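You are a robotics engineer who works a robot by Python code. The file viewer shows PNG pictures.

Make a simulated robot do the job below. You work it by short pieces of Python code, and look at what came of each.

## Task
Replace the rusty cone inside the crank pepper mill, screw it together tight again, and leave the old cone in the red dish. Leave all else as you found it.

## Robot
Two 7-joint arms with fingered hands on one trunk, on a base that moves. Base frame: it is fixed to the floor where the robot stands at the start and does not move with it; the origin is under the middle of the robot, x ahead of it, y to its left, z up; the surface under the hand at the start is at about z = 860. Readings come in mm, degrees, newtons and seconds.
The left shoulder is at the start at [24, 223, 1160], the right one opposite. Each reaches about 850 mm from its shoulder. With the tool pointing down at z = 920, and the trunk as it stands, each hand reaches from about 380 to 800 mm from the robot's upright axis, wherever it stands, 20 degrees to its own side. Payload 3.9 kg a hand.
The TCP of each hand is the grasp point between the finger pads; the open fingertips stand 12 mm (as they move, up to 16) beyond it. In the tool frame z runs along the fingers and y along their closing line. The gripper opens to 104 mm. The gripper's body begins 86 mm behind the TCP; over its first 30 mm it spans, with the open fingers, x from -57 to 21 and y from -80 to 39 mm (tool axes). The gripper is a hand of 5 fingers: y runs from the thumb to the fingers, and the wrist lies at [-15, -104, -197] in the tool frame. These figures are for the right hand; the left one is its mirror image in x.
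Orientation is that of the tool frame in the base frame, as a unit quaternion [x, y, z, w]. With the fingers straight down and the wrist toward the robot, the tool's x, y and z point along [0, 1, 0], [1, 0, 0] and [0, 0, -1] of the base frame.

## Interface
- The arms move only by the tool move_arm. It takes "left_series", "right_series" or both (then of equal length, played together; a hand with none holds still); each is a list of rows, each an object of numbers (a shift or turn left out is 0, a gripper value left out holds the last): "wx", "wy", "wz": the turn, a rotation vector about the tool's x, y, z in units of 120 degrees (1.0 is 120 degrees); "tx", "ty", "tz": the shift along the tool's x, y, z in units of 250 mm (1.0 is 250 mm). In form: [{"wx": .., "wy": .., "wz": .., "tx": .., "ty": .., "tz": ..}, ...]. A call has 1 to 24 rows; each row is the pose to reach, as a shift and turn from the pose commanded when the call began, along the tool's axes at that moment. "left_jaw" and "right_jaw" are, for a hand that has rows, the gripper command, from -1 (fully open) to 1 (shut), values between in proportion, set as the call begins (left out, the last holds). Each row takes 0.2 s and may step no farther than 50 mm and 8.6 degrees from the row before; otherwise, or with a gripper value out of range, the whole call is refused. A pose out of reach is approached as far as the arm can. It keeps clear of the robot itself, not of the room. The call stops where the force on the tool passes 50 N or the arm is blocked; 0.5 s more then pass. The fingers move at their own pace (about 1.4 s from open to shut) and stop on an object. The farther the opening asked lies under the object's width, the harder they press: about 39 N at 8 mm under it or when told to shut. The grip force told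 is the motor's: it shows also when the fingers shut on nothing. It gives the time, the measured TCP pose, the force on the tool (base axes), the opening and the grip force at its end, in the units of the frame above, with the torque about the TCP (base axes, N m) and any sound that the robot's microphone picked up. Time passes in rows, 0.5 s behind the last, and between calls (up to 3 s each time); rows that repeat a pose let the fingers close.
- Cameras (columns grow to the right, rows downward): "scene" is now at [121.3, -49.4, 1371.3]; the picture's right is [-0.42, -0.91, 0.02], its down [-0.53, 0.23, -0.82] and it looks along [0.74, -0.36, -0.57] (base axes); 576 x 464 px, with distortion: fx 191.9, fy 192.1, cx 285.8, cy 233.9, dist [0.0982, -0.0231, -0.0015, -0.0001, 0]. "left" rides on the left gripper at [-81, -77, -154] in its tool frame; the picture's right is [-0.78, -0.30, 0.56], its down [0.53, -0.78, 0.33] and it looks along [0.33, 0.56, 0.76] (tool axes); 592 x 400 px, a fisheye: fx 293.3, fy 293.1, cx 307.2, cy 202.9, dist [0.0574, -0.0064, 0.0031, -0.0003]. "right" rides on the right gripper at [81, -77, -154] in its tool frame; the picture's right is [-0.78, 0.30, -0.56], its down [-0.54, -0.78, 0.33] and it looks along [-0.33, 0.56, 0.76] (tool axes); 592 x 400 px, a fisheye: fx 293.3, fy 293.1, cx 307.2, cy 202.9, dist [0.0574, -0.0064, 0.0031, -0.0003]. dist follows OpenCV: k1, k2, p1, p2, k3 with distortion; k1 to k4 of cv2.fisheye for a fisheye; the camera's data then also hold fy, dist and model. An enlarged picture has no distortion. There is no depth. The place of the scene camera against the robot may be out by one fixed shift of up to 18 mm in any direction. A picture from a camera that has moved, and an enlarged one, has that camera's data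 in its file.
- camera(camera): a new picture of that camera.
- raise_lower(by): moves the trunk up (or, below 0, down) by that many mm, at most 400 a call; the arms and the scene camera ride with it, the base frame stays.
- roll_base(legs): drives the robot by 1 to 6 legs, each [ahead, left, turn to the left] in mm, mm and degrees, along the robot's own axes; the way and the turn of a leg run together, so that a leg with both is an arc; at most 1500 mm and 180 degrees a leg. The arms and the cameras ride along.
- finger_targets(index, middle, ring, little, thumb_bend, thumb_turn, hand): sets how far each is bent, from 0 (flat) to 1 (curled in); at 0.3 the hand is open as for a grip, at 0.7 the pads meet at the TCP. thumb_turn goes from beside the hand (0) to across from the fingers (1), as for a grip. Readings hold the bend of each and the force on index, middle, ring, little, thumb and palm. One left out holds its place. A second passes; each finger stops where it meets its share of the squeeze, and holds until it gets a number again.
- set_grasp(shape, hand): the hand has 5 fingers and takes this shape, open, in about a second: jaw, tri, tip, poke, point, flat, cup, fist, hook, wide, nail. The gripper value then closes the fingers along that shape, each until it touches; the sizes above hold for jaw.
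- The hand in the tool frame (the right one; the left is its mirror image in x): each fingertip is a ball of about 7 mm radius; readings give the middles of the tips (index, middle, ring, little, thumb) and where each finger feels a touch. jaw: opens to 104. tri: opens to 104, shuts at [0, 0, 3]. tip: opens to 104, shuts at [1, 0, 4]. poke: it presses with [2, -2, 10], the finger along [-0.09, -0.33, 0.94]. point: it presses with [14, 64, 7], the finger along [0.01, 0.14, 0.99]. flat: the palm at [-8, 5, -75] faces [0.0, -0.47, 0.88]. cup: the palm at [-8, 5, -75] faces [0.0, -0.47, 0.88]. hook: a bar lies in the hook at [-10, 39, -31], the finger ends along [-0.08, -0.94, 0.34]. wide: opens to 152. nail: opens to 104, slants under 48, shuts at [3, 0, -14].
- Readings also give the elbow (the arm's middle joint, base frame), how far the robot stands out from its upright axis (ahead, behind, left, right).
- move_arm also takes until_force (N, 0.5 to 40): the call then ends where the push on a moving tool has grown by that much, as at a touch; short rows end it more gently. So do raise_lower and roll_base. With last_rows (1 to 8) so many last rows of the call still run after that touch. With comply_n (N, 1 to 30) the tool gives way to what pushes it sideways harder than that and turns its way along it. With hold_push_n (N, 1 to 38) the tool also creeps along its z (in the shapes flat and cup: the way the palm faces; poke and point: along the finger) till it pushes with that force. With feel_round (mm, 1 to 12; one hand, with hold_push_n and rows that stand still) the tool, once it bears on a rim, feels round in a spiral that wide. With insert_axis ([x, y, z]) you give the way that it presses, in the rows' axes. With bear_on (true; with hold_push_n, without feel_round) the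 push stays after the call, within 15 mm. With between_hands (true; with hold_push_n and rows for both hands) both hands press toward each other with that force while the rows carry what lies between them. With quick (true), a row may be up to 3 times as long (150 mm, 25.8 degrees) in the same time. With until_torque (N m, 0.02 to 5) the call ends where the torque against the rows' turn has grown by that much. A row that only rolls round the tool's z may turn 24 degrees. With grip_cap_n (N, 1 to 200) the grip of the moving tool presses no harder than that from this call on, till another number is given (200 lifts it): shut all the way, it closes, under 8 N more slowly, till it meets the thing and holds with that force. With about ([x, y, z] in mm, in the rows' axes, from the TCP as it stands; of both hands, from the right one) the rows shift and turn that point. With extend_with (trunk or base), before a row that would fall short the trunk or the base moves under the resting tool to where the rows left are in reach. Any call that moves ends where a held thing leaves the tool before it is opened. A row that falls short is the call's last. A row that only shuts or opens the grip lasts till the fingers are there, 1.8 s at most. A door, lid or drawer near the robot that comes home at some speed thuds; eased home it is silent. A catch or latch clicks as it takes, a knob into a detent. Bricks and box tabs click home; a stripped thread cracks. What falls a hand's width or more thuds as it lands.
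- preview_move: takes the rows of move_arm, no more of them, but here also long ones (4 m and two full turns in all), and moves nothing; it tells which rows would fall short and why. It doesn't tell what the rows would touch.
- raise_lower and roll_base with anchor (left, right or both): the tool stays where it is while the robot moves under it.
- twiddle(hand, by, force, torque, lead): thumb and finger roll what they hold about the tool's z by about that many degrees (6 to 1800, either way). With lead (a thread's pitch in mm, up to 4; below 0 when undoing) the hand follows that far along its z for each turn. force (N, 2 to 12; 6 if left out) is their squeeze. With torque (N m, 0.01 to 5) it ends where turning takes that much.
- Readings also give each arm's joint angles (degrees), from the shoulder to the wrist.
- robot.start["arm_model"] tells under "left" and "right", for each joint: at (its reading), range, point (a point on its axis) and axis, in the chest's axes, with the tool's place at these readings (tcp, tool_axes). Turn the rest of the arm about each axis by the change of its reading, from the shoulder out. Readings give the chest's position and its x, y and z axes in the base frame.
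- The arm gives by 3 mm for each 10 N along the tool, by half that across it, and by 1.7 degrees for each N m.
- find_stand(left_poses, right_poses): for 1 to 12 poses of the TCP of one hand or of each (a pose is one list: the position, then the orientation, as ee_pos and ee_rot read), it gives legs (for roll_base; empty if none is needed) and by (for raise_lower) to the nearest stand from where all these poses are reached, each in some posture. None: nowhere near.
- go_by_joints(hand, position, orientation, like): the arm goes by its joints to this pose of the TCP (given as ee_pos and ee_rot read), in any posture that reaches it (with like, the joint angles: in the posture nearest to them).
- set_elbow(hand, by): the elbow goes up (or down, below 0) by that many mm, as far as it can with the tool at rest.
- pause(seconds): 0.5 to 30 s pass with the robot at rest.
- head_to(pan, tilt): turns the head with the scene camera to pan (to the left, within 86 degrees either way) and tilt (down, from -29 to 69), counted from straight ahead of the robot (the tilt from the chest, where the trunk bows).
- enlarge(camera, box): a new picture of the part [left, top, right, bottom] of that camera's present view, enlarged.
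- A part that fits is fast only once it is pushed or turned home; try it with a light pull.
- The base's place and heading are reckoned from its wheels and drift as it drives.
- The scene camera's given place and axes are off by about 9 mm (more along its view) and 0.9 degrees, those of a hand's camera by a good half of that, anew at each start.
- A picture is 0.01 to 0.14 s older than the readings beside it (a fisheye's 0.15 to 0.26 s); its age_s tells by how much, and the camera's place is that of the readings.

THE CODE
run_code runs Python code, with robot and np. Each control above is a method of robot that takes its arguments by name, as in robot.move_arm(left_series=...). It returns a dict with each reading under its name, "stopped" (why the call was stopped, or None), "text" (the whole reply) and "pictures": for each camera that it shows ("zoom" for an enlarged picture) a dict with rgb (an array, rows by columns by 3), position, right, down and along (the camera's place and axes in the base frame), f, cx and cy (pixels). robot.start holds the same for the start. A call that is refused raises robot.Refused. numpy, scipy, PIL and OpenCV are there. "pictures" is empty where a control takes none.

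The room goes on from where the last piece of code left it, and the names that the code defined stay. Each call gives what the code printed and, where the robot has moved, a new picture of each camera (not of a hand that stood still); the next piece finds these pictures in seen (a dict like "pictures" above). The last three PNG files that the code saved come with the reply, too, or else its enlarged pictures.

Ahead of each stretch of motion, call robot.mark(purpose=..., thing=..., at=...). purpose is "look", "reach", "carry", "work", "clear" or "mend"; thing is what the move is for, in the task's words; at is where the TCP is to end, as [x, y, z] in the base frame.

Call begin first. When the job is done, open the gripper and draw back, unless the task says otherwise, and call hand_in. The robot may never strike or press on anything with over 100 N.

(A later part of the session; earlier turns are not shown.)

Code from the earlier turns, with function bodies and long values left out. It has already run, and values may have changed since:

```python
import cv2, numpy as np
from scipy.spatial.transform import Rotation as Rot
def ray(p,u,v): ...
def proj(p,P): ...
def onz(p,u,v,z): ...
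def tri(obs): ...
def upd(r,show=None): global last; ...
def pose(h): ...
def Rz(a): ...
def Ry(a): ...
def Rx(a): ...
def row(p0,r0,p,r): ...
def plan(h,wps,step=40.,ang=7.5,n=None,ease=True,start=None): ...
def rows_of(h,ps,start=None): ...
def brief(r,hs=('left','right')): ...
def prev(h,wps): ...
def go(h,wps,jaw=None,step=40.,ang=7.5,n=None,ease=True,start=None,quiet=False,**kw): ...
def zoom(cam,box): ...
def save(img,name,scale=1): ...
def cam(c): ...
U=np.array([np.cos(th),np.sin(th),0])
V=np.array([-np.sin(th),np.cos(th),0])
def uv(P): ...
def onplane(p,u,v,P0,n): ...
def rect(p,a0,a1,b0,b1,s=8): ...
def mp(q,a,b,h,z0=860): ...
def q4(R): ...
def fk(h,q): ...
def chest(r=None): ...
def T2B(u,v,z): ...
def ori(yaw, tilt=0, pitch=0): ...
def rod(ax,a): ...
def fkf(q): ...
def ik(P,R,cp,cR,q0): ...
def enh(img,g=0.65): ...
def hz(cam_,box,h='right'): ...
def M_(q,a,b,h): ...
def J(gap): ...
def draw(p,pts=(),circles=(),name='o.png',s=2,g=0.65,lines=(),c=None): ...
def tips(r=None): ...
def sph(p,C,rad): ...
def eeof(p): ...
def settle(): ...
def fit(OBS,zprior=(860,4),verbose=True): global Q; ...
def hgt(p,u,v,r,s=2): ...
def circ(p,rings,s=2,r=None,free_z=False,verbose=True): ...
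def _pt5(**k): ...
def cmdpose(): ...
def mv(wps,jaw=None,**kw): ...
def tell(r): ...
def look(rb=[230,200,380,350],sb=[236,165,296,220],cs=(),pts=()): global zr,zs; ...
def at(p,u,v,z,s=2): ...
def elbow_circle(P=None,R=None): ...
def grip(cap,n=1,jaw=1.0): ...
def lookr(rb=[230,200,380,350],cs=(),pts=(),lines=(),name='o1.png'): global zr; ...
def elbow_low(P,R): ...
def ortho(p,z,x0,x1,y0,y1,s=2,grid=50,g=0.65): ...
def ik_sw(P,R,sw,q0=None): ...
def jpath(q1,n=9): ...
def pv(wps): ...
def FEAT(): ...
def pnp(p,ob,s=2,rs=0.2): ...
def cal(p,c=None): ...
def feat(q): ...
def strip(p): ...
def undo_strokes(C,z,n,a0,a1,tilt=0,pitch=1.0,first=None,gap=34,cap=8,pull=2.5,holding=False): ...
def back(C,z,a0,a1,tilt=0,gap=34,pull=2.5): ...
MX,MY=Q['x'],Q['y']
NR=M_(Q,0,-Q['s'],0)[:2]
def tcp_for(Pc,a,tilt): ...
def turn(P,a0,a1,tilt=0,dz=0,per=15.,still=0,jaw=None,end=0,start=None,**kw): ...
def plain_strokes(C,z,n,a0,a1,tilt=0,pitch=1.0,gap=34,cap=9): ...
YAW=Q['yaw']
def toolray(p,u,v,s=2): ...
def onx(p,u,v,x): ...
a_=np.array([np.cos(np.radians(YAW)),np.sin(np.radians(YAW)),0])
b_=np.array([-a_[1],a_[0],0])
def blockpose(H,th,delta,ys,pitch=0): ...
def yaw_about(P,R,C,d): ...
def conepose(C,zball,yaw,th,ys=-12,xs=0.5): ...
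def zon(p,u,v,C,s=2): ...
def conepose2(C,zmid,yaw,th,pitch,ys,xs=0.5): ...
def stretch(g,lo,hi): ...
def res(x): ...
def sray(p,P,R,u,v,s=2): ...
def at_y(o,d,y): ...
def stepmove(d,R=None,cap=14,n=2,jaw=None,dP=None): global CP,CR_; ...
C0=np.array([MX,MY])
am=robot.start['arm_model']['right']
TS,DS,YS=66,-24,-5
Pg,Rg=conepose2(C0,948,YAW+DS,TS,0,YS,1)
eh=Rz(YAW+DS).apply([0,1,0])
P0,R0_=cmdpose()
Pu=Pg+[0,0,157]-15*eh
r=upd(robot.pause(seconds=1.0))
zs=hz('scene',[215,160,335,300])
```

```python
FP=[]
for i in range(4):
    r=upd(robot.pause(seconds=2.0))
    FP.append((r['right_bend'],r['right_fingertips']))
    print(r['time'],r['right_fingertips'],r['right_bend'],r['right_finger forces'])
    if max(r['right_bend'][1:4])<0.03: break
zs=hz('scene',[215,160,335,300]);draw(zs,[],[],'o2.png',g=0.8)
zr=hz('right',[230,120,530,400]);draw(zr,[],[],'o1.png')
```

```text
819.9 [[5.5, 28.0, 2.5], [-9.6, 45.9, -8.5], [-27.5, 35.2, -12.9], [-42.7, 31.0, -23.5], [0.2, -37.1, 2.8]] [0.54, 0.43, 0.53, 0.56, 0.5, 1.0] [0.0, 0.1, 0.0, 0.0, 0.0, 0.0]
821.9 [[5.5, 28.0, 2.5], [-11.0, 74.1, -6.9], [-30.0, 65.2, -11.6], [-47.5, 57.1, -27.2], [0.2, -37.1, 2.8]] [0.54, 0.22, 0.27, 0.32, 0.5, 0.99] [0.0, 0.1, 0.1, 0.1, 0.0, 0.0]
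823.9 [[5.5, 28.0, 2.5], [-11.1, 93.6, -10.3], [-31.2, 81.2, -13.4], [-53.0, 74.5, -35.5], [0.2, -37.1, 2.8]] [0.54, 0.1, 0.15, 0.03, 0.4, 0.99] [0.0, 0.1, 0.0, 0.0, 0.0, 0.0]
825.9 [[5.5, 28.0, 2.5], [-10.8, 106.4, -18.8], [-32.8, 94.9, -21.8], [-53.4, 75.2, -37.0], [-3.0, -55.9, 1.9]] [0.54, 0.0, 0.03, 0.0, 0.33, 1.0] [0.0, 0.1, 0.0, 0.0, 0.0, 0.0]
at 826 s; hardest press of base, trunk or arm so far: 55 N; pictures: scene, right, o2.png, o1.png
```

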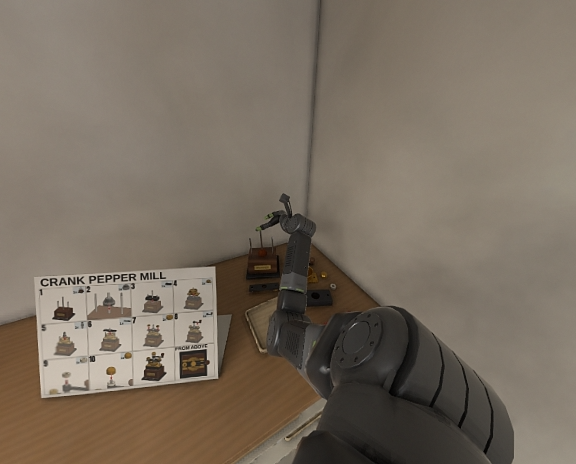

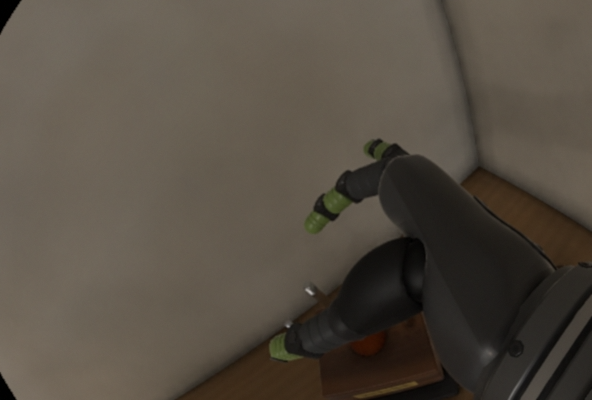

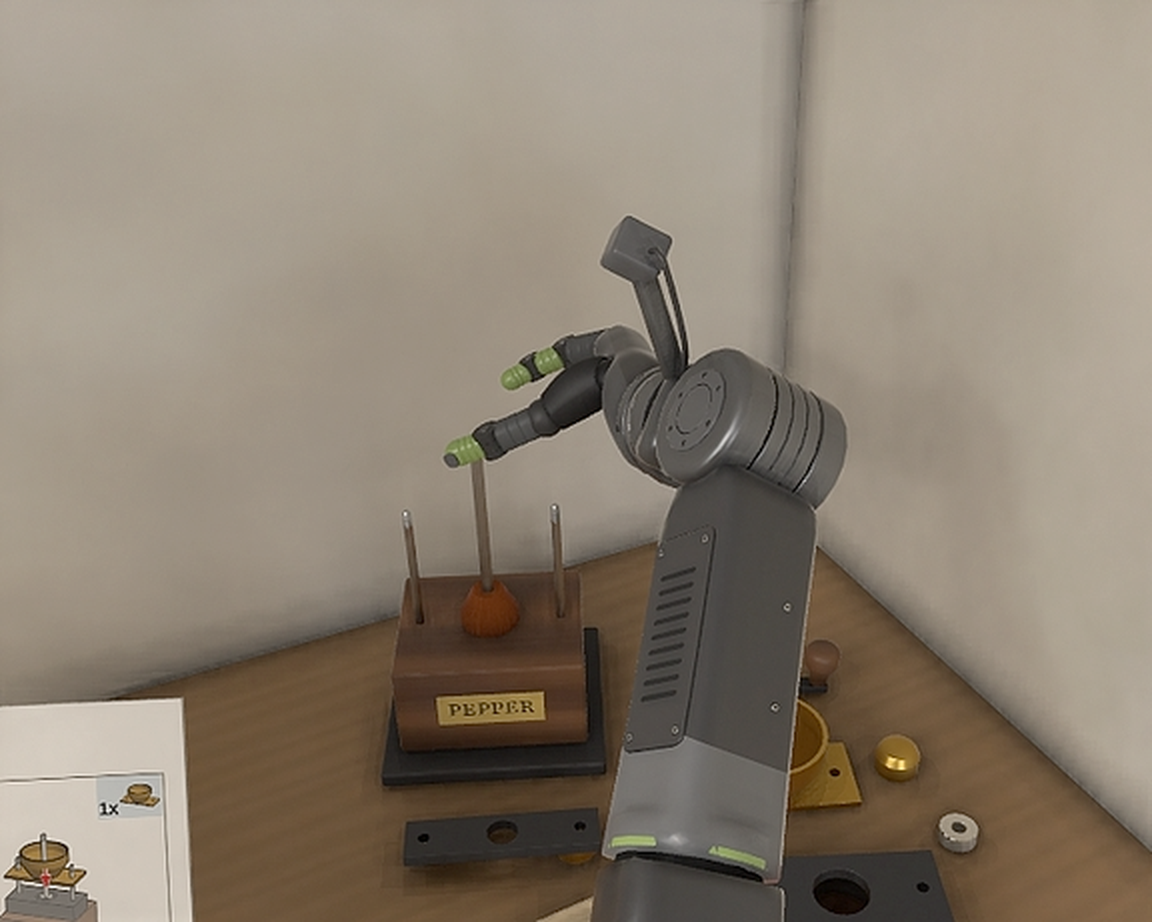

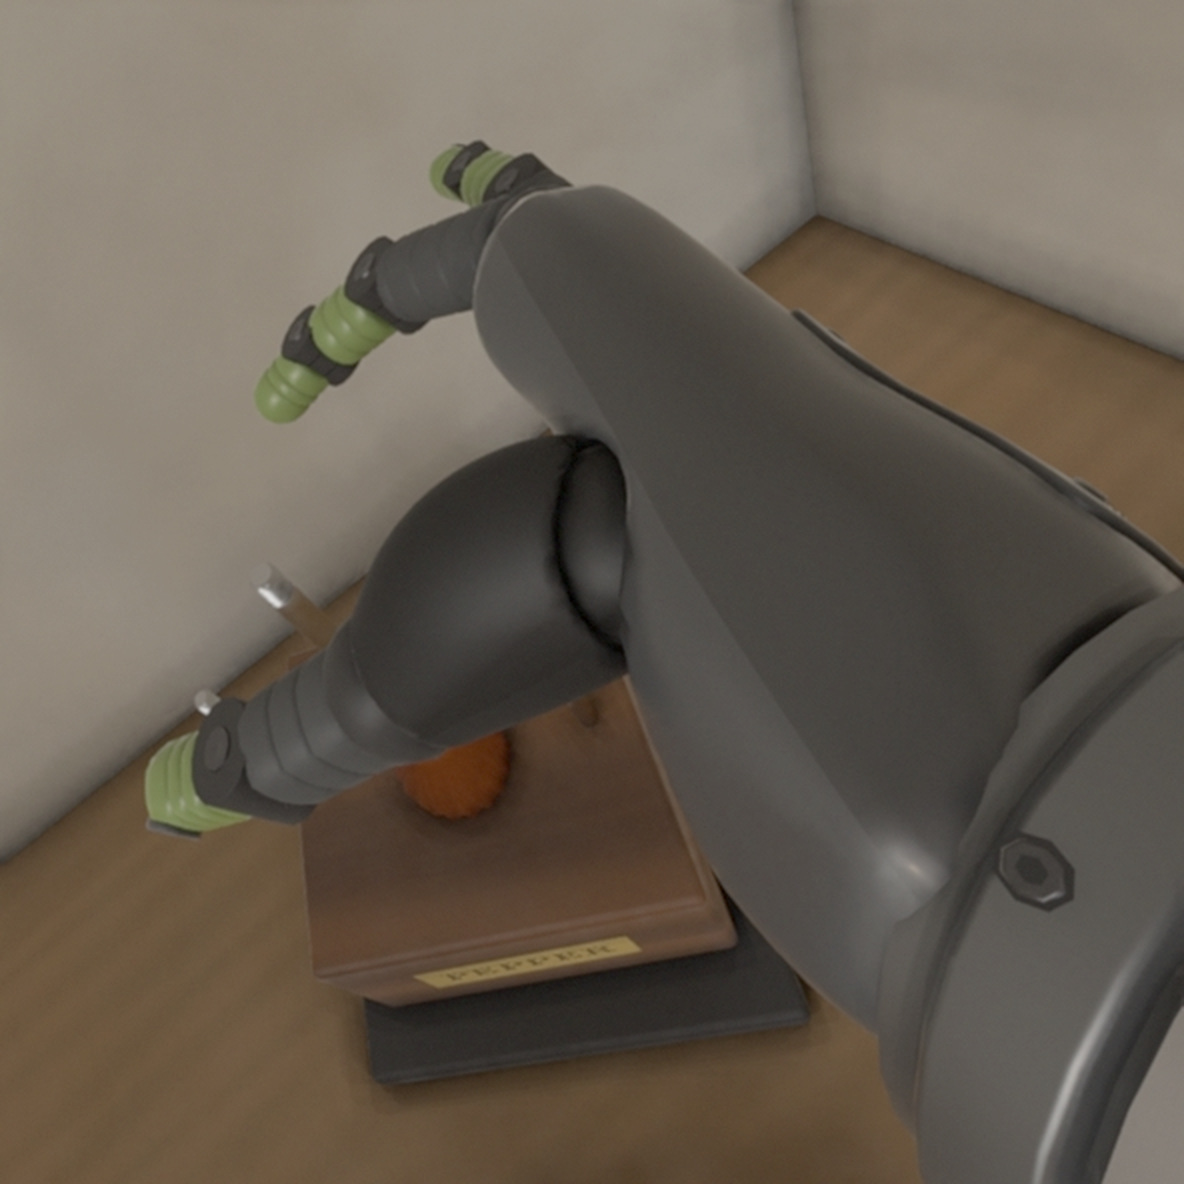

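```python
for nm,u,v,x in [('iball',282,396,5.5),('iDIP',300,337,14),('iPIP',365,272,17),('iDIP c',318,355,6.5),('iPIP c',385,290,8),('i prox inner',470,312,10),('palm top near index',478,300,20),('tball',172,782,-3),('tIP',217,748,6),('t prox inner',380,560,0),('t prox inner2',500,450,0),('t prox inner3',550,436,0),('m tip',447,170,-11),('mDIP',470,165,-3),('mPIP',512,176,-1)]:
    print(nm,onx(zr,u,v,x))
def segd(p,a,b):
    d=b-a;t=np.clip(((p-a)@d)/(d@d),0,1);return np.linalg.norm(p-(a+np.outer(t,d)),axis=1)
def boxd(W):
    q=np.c_[(W[:,:2]-[MX,MY])@a_[:2],(W[:,:2]-[MX,MY])@b_[:2],W[:,2]-900]
    d=np.abs(q)-[55,62,41];return np.linalg.norm(np.maximum(d,0),axis=1)+np.minimum(d.max(1),0)
def sidepose(C,zmid,yaw,T,ti,tt):
    ti=np.array(ti,float);tt=np.array(tt,float);d=(ti-tt);d/=np.linalg.norm(d)
    R=ori(yaw,T)*Rot.align_vectors([[0,1,0]],[d])[0]
    return np.array([C[0],C[1],zmid])-R.apply((ti+tt)/2),R
for T in (55,62,70):
  for D in (-15,-22,-30):
    for ys in (-4,-10):
      P,R=sidepose(C0,948,YAW+D,T,[5,ys+26,3.3],[0.2,ys-26,3.3])
      out=[]
      for mcp,tip in [([-8,30,-70],[-10.8,106.4,-18.8]),([-27,24,-73],[-33,97,-23]),([-45,15,-78],[-53.4,75.2,-37])]:
          W=P+R.apply(np.linspace(mcp,tip,30));out.append(round(boxd(W).min()-9,1))
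      S=R.inv().apply(np.c_[np.tile(NR[:2],(50,1)),np.linspace(942,1032,50)]-P)
      k=np.abs(S[:,0]-8).argmin();k2=np.abs(S[:,0]-21).argmin()
      print(T,D,ys,'fingers/body',out,'stud at x=8',S[k],'x=21',S[k2])
```

```text
iball [ 5.5 28.7  3.5]
iDIP [ 14.   34.6 -12.2]
iPIP [ 17.   39.5 -37.1]
iDIP c [ 6.5 35.5 -9.3]
iPIP c [  8.   43.5 -32.2]
i prox inner [ 10.   20.7 -64.3]
palm top near index [ 20.    9.7 -77.7]
tball [ -3.  -56.8  10.4]
tIP [  6.  -52.7 -18.1]
t prox inner [  0.  -18.5 -42.3]
t prox inner2 [  0.   -2.7 -66.5]
t prox inner3 [  0.   -2.9 -76.6]
m tip [-11.  112.1 -15.9]
mDIP [ -3.   91.7 -36.8]
mPIP [ -1.   72.5 -55.4]
55 -15 -4 fingers/body [np.float64(8.9), np.float64(4.3), np.float64(14.9)] stud at x=8 [  8.4   7.9 -56.5] x=21 [ 20.3   6.8 -64.9]
55 -15 -10 fingers/body [np.float64(11.5), np.float64(7.1), np.float64(17.1)] stud at x=8 [  8.4   1.9 -56.5] x=21 [ 20.3   0.8 -64.9]
55 -22 -4 fingers/body [np.float64(8.3), np.float64(10.1), np.float64(20.7)] stud at x=8 [  8.4  13.5 -53.9] x=21 [ 20.4  12.4 -62.3]
55 -22 -10 fingers/body [np.float64(11.4), np.float64(12.9), np.float64(23.3)] stud at x=8 [  8.4   7.5 -53.9] x=21 [ 20.4   6.4 -62.3]
55 -30 -4 fingers/body [np.float64(11.7), np.float64(15.6), np.float64(20.5)] stud at x=8 [  7.7  19.6 -49.4] x=21 [ 21.1  18.4 -58.9]
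55 -30 -10 fingers/body [np.float64(15.1), np.float64(18.7), np.float64(23.6)] stud at x=8 [  7.7  13.6 -49.4] x=21 [ 21.1  12.4 -58.9]
62 -15 -4 fingers/body [np.float64(4.0), np.float64(2.9), np.float64(11.0)] stud at x=8 [  7.5   8.  -51.2] x=21 [ 20.4   6.8 -58.1]
62 -15 -10 fingers/body [np.float64(6.6), np.float64(5.9), np.float64(13.4)] stud at x=8 [  7.5   2.  -51.2] x=21 [ 20.4   0.8 -58.1]
62 -22 -4 fingers/body [np.float64(4.8), np.float64(8.3), np.float64(17.0)] stud at x=8 [  7.3  13.6 -48.7] x=21 [ 21.8  12.3 -56.4]
62 -22 -10 fingers/body [np.float64(8.1), np.float64(11.3), np.float64(19.5)] stud at x=8 [  7.3   7.6 -48.7] x=21 [ 21.8   6.3 -56.4]
62 -30 -4 fingers/body [np.float64(9.9), np.float64(14.1), np.float64(18.5)] stud at x=8 [  7.6  19.6 -45.2] x=21 [ 20.5  18.4 -52.1]
62 -30 -10 fingers/body [np.float64(13.2), np.float64(17.3), np.float64(21.7)] stud at x=8 [  7.6  13.6 -45.2] x=21 [ 20.5  12.4 -52.1]
70 -15 -4 fingers/body [np.float64(-1.2), np.float64(0.5), np.float64(5.5)] stud at x=8 [  8.1   8.  -47.6] x=21 [ 20.2   6.8 -52. ]
70 -15 -10 fingers/body [np.float64(1.7), np.float64(3.7), np.float64(8.3)] stud at x=8 [  8.1   2.  -47.6] x=21 [ 20.2   0.8 -52. ]
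70 -22 -4 fingers/body [np.float64(1.9), np.float64(5.5), np.float64(11.7)] stud at x=8 [  7.6  13.6 -45.2] x=21 [ 21.3  12.3 -50.2]
70 -22 -10 fingers/body [np.float64(5.3), np.float64(8.6), np.float64(14.1)] stud at x=8 [  7.6   7.6 -45.2] x=21 [ 21.3   6.3 -50.2]
70 -30 -4 fingers/body [np.float64(8.5), np.float64(12.4), np.float64(17.0)] stud at x=8 [  7.4  19.6 -41.8] x=21 [ 21.1  18.4 -46.9]
70 -30 -10 fingers/body [np.float64(11.8), np.float64(15.6), np.float64(20.1)] stud at x=8 [  7.4  13.6 -41.8] x=21 [ 21.1  12.4 -46.9]
at 826 s; hardest press of base, trunk or arm so far: 55 N; pictures: none, as the robot has not moved
```

```python
robot.mark(purpose="reach", thing="old rusty cone", at=[833,-42,990])
r=upd(robot.finger_targets(hand='right',index=0.555,thumb_bend=0.47,thumb_turn=1.0))
print(r['right_fingertips'],r['right_bend'])
TS,DS,YS=64,-25,-6
Pg,Rg=sidepose(C0,948,YAW+DS,TS,[5.2,YS+26,3.3],[0.2,YS-26,3.3]);print(Pg)
r=mv([(Pg+[0,0,135],Rg),(Pg+[0,0,100],Rg)],step=25)
print(r['right_fingertips'],r['right_bend'])
r=mv([(Pg+[0,0,40],Rg)],step=10,ease=False,until_force=3)
print(r['right_fingertips'],r['right_bend'])
look(rb=[230,150,450,380],sb=[235,215,310,290])
```

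```text
[[6.7, 25.7, 3.6], [-10.8, 106.4, -18.8], [-32.6, 96.8, -24.2], [-53.4, 75.2, -37.0], [-0.1, -56.0, 1.9]] [0.55, 0.0, 0.0, 0.0, 0.33, 1.0]
[833.9 -44.7 946.5]
t 828.2 stopped: None
right pos [833.3, -43.9, 1046.7] y [0.825, -0.559, -0.087] z [0.471, 0.764, -0.44] F [0.2, -0.3, -0.6] T [-0.01, 0.0, 0.0] gap 68.1 grip 0.0 ff [0.0, 0.0, 0.1, 0.0, 0.0, 0.0]
   joints [33.3, 14.9, 59.0, 87.2, 15.1, -60.2, 39.6] elbow [379.6, -59.5, 1016.5]
   settled [ 833.   -45.2 1046.5] elbow uv [ 346. -168. 1016.] tips [6.7, 25.7, 3.6] [-0.1, -56.0, 1.9]
    ["right joints allow a turn about the tool's z of: [120.0, -110.0]", 'hardest press of base, trunk or arm so far: 55 N', 'stops so far: 1']
[[6.7, 25.7, 3.6], [-10.8, 106.4, -18.8], [-32.6, 96.8, -24.2], [-53.4, 75.2, -37.0], [-0.1, -56.0, 1.9]] [0.55, 0.0, 0.0, 0.0, 0.33, 1.0]
t 831.1 stopped: None
right pos [832.3, -44.8, 986.1] y [0.825, -0.559, -0.084] z [0.473, 0.764, -0.44] F [0.0, -0.9, 0.1] T [0.03, 0.03, 0.03] gap 68.1 grip 0.1 ff [0.0, 0.0, 0.0, 0.0, 0.0, 0.1]
   joints [29.8, 13.1, 61.5, 81.1, 20.1, -51.7, 34.1] elbow [359.8, -63.0, 1003.9]
   settled [832.9 -45.8 985.2] elbow uv [ 326. -165. 1004.] tips [6.7, 25.7, 3.6] [-0.1, -56.0, 1.9]
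    ["right joints allow a turn about the tool's z of: [120.0, -90.0]", 'hardest press of base, trunk or arm so far: 55 N', 'stops so far: 1']
[[6.7, 25.7, 3.6], [-10.8, 106.4, -18.8], [-32.6, 96.8, -24.2], [-53.4, 75.2, -37.0], [-0.1, -56.0, 1.9]] [0.55, 0.0, 0.0, 0.0, 0.33, 1.0]
at 831 s; hardest press of base, trunk or arm so far: 55 N; pictures: scene, right, o1.png, o2.png
```

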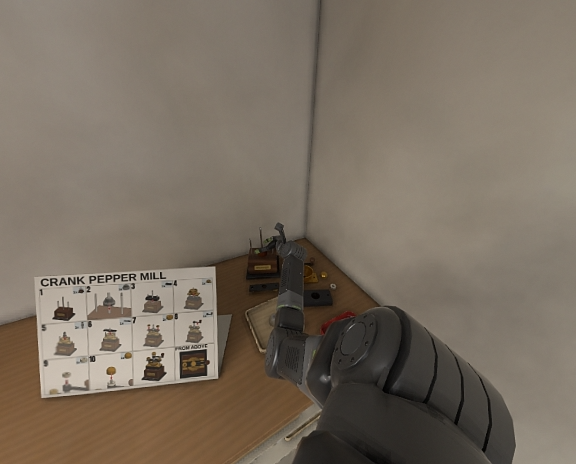

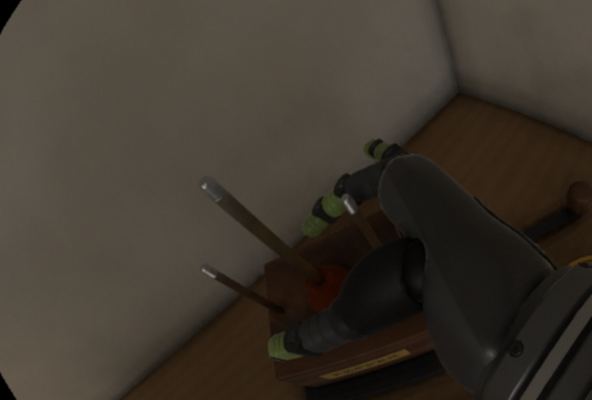

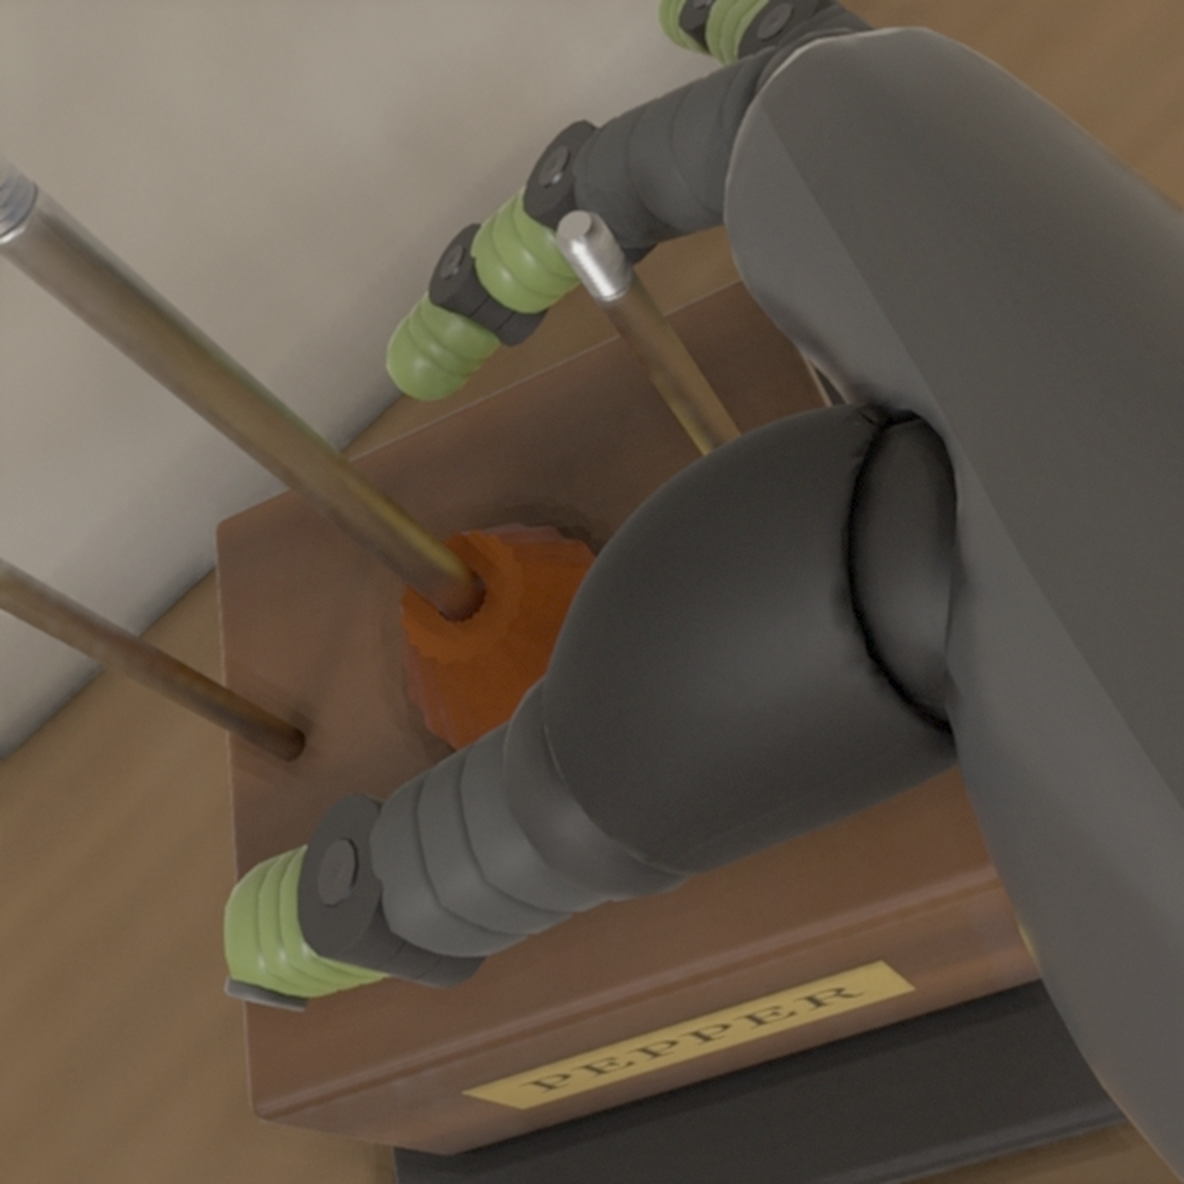

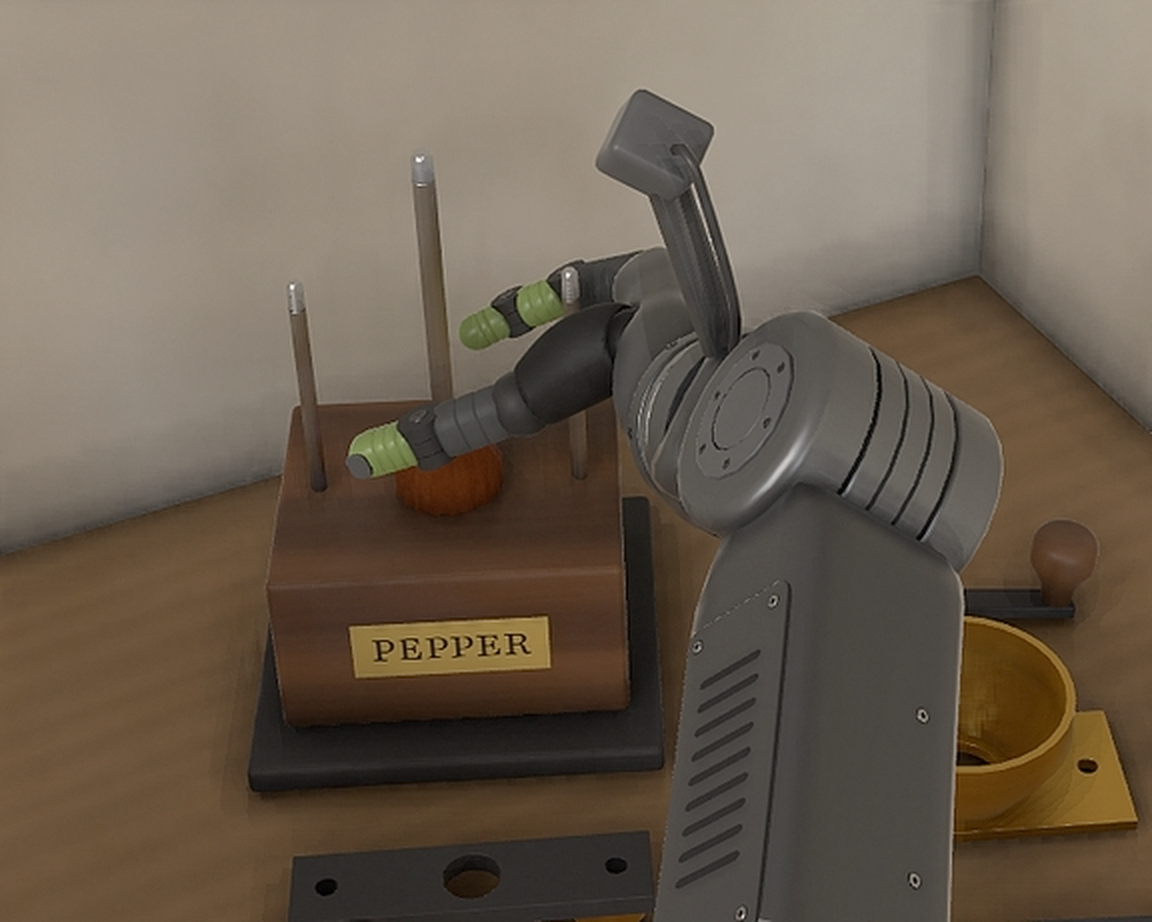

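```python
r=upd(robot.finger_targets(hand='right',thumb_bend=0.48))
print(r['text'])
```

```text
time: 832.4
left_ee_pos: [283.9, 426.9, 1162.6]
left_ee_rot: [0.577, 0.817, -0.001, 0.0]
left_ft_force: [1.1, 0.9, 0.1]
left_mean force: [0.01, -0.27, -0.26]
left_wrist_torque: [-0.02, 0.02, -0.01]
left_finger_gap: 103.7
left_grasp_force: 0.0
left_shape: jaw
left_bend: [0.3, 0.3, 0.3, 0.3, 0.3, 0.97]
left_finger forces: [0.0, 0.0, 0.0, 0.0, 0.1, 0.1]
left_fingertips: [[-7.0, 57.3, 3.0], [11.2, 58.1, 3.5], [27.0, 60.4, -0.9], [43.6, 57.1, -19.8], [0.5, -59.4, 1.8]]
left_joint angles: [71.8, 26.5, -49.2, 103.6, 57.9, -93.5, 30.5]
left_elbow: [-69.5, 467.4, 1193.1]
right_ee_pos: [832.4, -44.9, 986.4]
right_ee_rot: [0.76, 0.378, 0.45, -0.279]
right_ft_force: [0.0, 0.2, 0.4]
right_mean force: [0.08, -0.03, -0.02]
right_wrist_torque: [0.0, -0.02, -0.01]
right_finger_gap: 67.4
right_grasp_force: 0.1
right_shape: fingers
right_bend: [0.55, 0.0, 0.0, 0.0, 0.33, 1.0]
right_finger forces: [0.1, 0.0, 0.0, 0.0, 0.0, 0.0]
right_fingertips: [[6.7, 25.7, 3.6], [-10.8, 106.4, -18.8], [-32.6, 96.8, -24.2], [-53.4, 75.2, -37.0], [1.9, -56.3, 1.5]]
right_joint angles: [29.8, 13.1, 61.5, 81.1, 20.1, -51.8, 34.1]
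right_elbow: [359.8, -63.0, 1003.9]
trunk travel left (down, up): [-387.0, 4.0]
robot x, y, heading: [11.0, 9.6, 49.4]
stands out: [577.0, 303.0, 430.0, 778.0]
chest position: [-9.1, -13.7, 1273.3]
chest axes: [[0.6503, 0.7597, -0.0017], [-0.7597, 0.6503, 0.0012], [0.002, 0.0005, 1.0]]
head pan, tilt: [-60.1, 32.0]
hardest press of base, trunk or arm so far: 55 N
stops so far: 1
at 832 s; hardest press of base, trunk or arm so far: 55 N; pictures: scene
```

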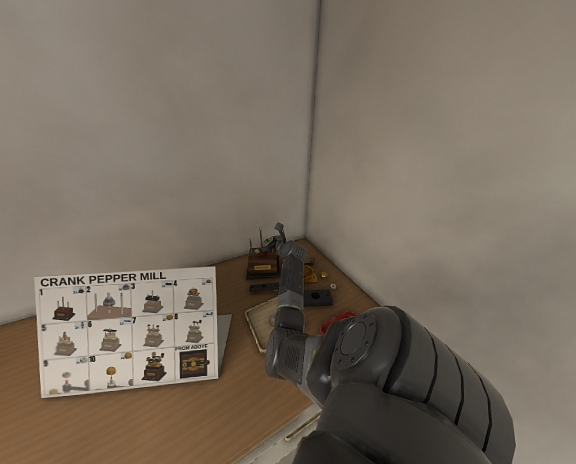

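```python
r=upd(robot.finger_targets(hand='right',thumb_bend=0.6,thumb_turn=1.0))
print(r['time'],r['right_fingertips'],r['right_bend'],r['right_finger forces'],r['stopped'])
print([l for l in r['text'].split('\n') if not l.startswith(('left_','right_'))])
```

```text
833.6 [[6.7, 25.7, 3.6], [-10.8, 106.4, -18.8], [-32.6, 96.8, -24.2], [-53.4, 75.2, -37.0], [-1.0, -43.5, 5.6]] [0.55, 0.0, 0.0, 0.0, 0.33, 1.0] [0.0, 0.0, 0.0, 0.1, 0.0, 0.0] None
['time: 833.6', 'trunk travel left (down, up): [-387.0, 4.0]', 'robot x, y, heading: [11.0, 9.6, 49.4]', 'stands out: [577.0, 303.0, 430.0, 778.0]', 'chest position: [-9.1, -13.7, 1273.3]', 'chest axes: [[0.6503, 0.7597, -0.0017], [-0.7597, 0.6503, 0.0012], [0.002, 0.0005, 1.0]]', 'head pan, tilt: [-60.1, 32.0]', 'hardest press of base, trunk or arm so far: 55 N', 'stops so far: 1']
at 834 s; hardest press of base, trunk or arm so far: 55 N; pictures: scene, right
```

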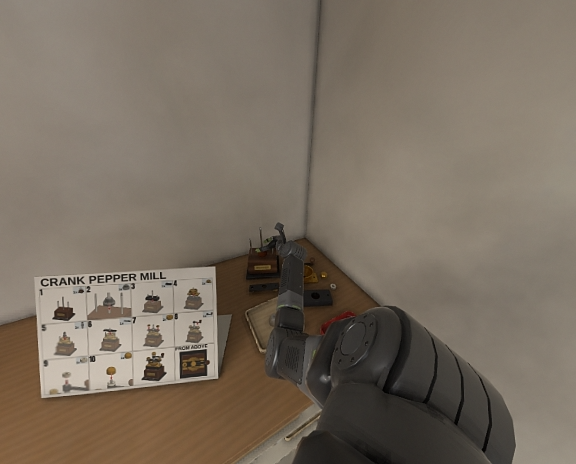

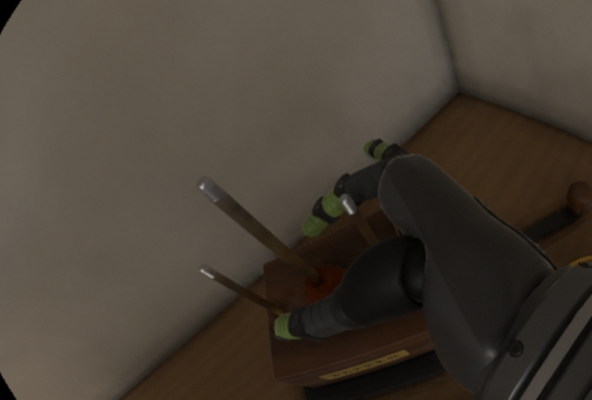

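```python
look(rb=[230,150,450,380],sb=[235,215,310,290])
print(cmdpose()[0])
rr=robot.preview_move(right_series=[dict(tx=0.0)]);print(rr['text'])
```

```text
[833.8 -44.6 986.6]
every row is in reach
right fingertips at the last pose, as now bent (base frame): [[859.0, -54.0, 988.0], [909.0, -122.0, 976.0], [892.0, -128.0, 959.0], [862.0, -132.0, 949.0], [800.0, -16.0, 988.0]]
at 834 s; hardest press of base, trunk or arm so far: 55 N; pictures: scene, o1.png, o2.png
```

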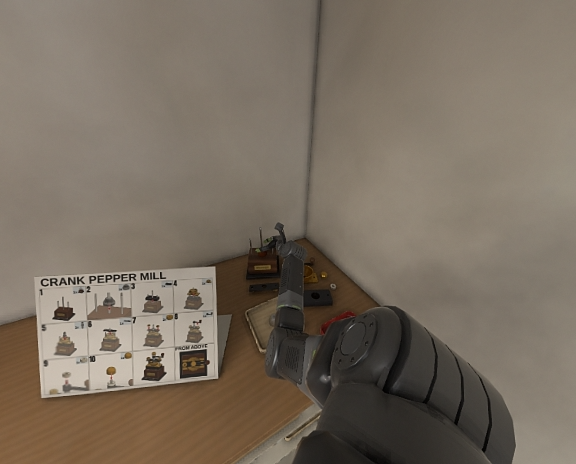

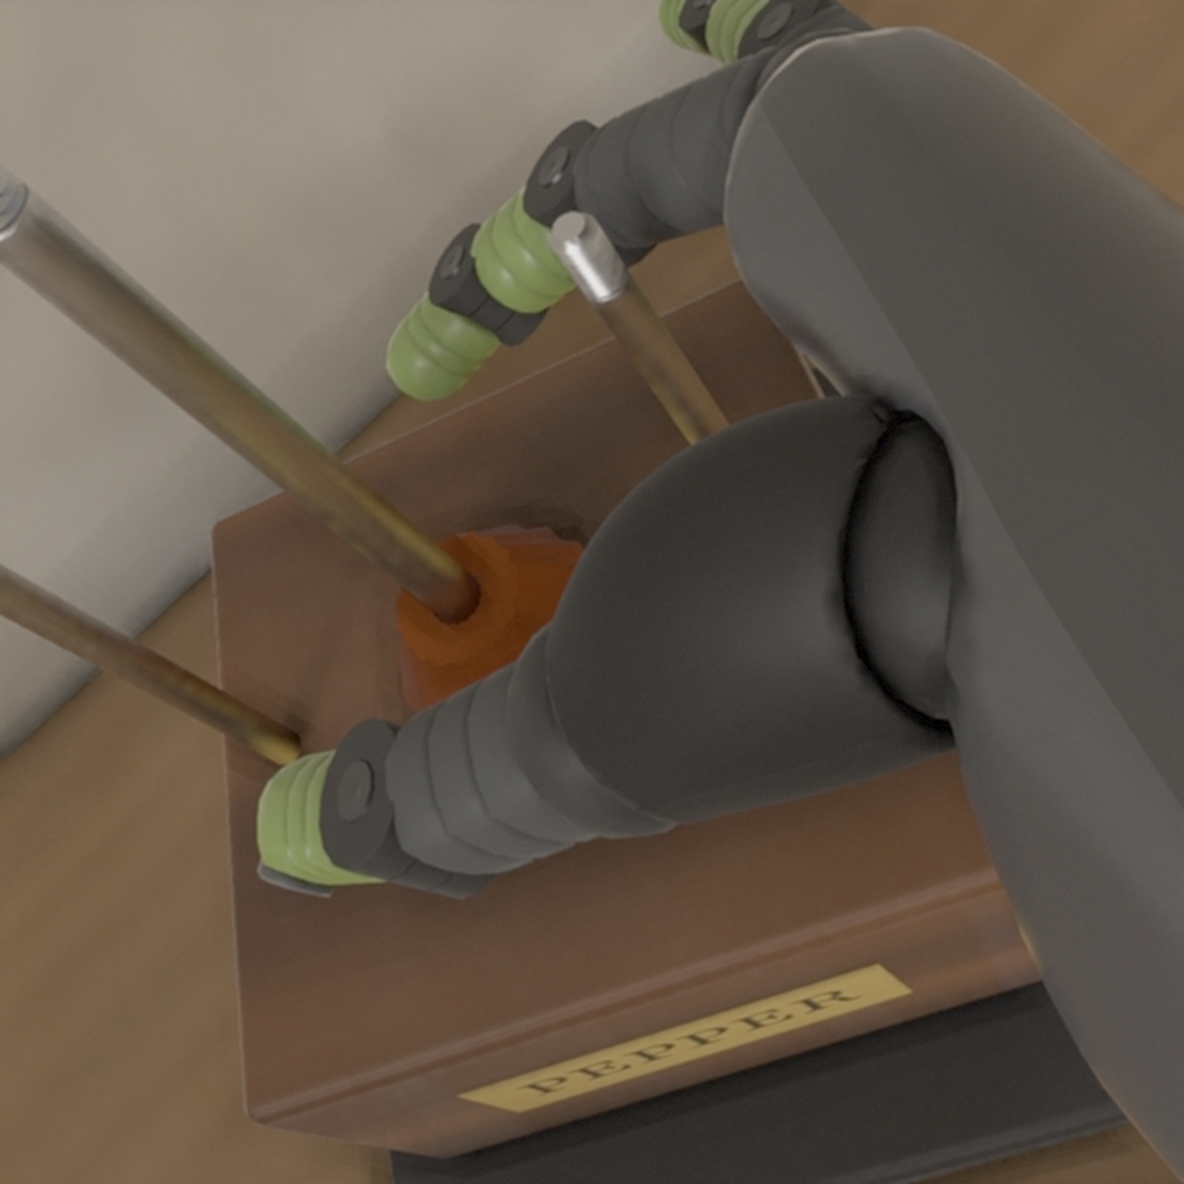

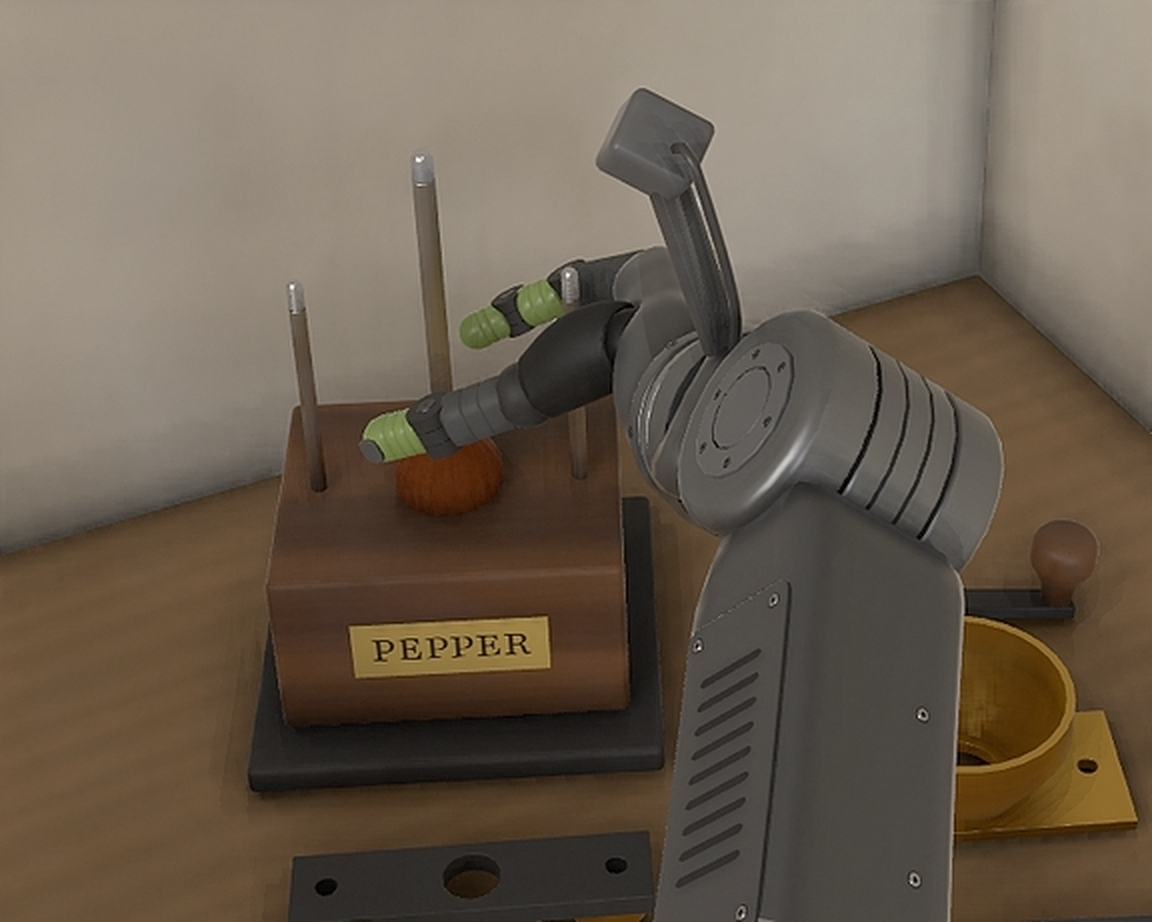

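```python
r=upd(robot.finger_targets(hand='right',index=0.555,middle=0.02,ring=0.03,little=0.08,thumb_bend=0.55,thumb_turn=1.0))
print(r['time'],r['right_fingertips'],r['right_bend'],r['right_finger forces'],r['stopped'])
rr=robot.preview_move(right_series=[dict(tx=0.0)]);print(rr['text'])
```

```text
834.9 [[6.7, 25.7, 3.6], [-11.3, 103.6, -16.9], [-31.6, 94.6, -21.3], [-50.8, 71.9, -31.7], [-2.8, -49.9, 2.8]] [0.55, 0.02, 0.03, 0.08, 0.33, 1.0] [0.0, 0.0, 0.0, 0.1, 0.0, 0.1] None
every row is in reach
right fingertips at the last pose, as now bent (base frame): [[859.0, -54.0, 988.0], [908.0, -119.0, 975.0], [891.0, -123.0, 959.0], [862.0, -126.0, 949.0], [793.0, -15.0, 987.0]]
at 835 s; hardest press of base, trunk or arm so far: 55 N; pictures: scene, right
```

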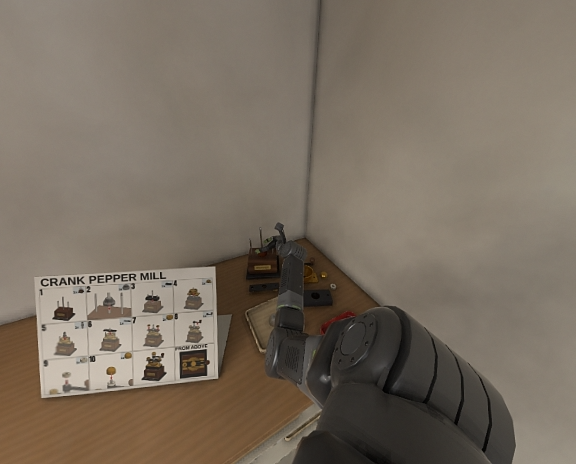

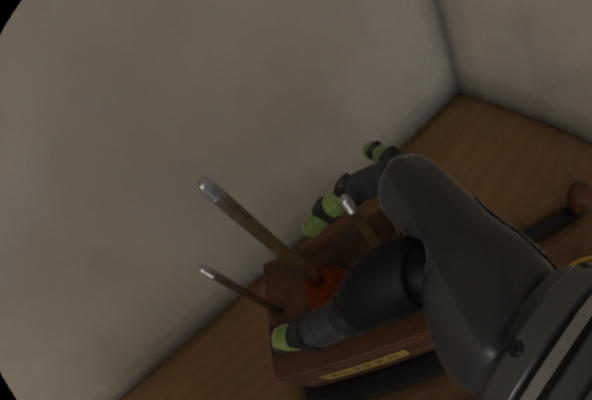

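```python
robot.mark(purpose="reach", thing="old rusty cone", at=[835,-47,948])
Pg,Rg=sidepose(C0,948,YAW-26,64,[6.3,17.5,3.8],[-0.3,-36,7]);print(Pg)
for mcp,tip in [([-8,30,-70],[-11.3,103.6,-16.9]),([-27,24,-73],[-31.6,94.6,-21.3]),([-45,15,-78],[-50.8,71.9,-31.7])]:
    print(round(boxd(Pg+Rg.apply(np.linspace(mcp,tip,30))).min()-9,1),end=' ')
S=Rg.inv().apply(np.c_[np.tile(NR[:2],(50,1)),np.linspace(942,1032,50)]-Pg);print(S[np.abs(S[:,0]-8).argmin()])
r=mv([(Pg+[0,0,24],Rg),(Pg+[0,0,-5],Rg)],step=4,ease=False,until_force=2.5,grip_cap_n=14)
print(r['right_fingertips'],r.get('right_touch'),tips(r))
look(rb=[230,150,450,380],sb=[235,215,310,290])
```

```text
[835.7 -48.  946.4]
6.1 10.5 13.5 [  7.5   8.4 -44.7]
t 838.0 stopped: stopped in row 12 (right hand): the force on the tool changed by as much as was asked; the commanded pose now lies on the row's line, as far along as the tool got
right pos [835.6, -49.4, 948.1] y [0.834, -0.537, -0.131] z [0.438, 0.786, -0.436] F [-1.4, 1.3, 1.7] T [-0.01, -0.05, -0.02] gap 62.6 grip 0.8 ff [1.6, 0.0, 0.1, 0.0, 0.1, 0.0]
   joints [28.4, 15.0, 62.5, 73.8, 25.3, -49.1, 30.9] elbow [363.5, -75.0, 1002.0]
   settled [835.9 -48.8 948.8] elbow uv [ 326. -178. 1002.] tips [5.5, 26.4, 3.2] [-2.6, -49.0, 2.1]
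    ["right joints allow a turn about the tool's z of: [100.0, -80.0]", 'hardest press of base, trunk or arm so far: 55 N', 'stops so far: 1', "stopped in row 12 (right hand): the force on the tool changed by as much as was asked; the commanded pose now lies on the row's line, as far along as the tool got"]
[[5.5, 26.4, 3.2], [-11.3, 103.6, -16.9], [-31.6, 94.6, -21.3], [-50.8, 71.9, -31.7], [-2.6, -49.0, 2.1]] [[1.0, 29.6, 10.9], None, None, None, None] [[ 860.9  -59.4  948.1]
 [ 910.8 -121.7  931.8]
 [ 894.5 -126.6  916.8]
 [ 864.5 -128.4  907.2]
 [ 794.8  -22.3  951.3]]
at 838 s; hardest press of base, trunk or arm so far: 55 N; pictures: scene, right, o1.png, o2.png
```

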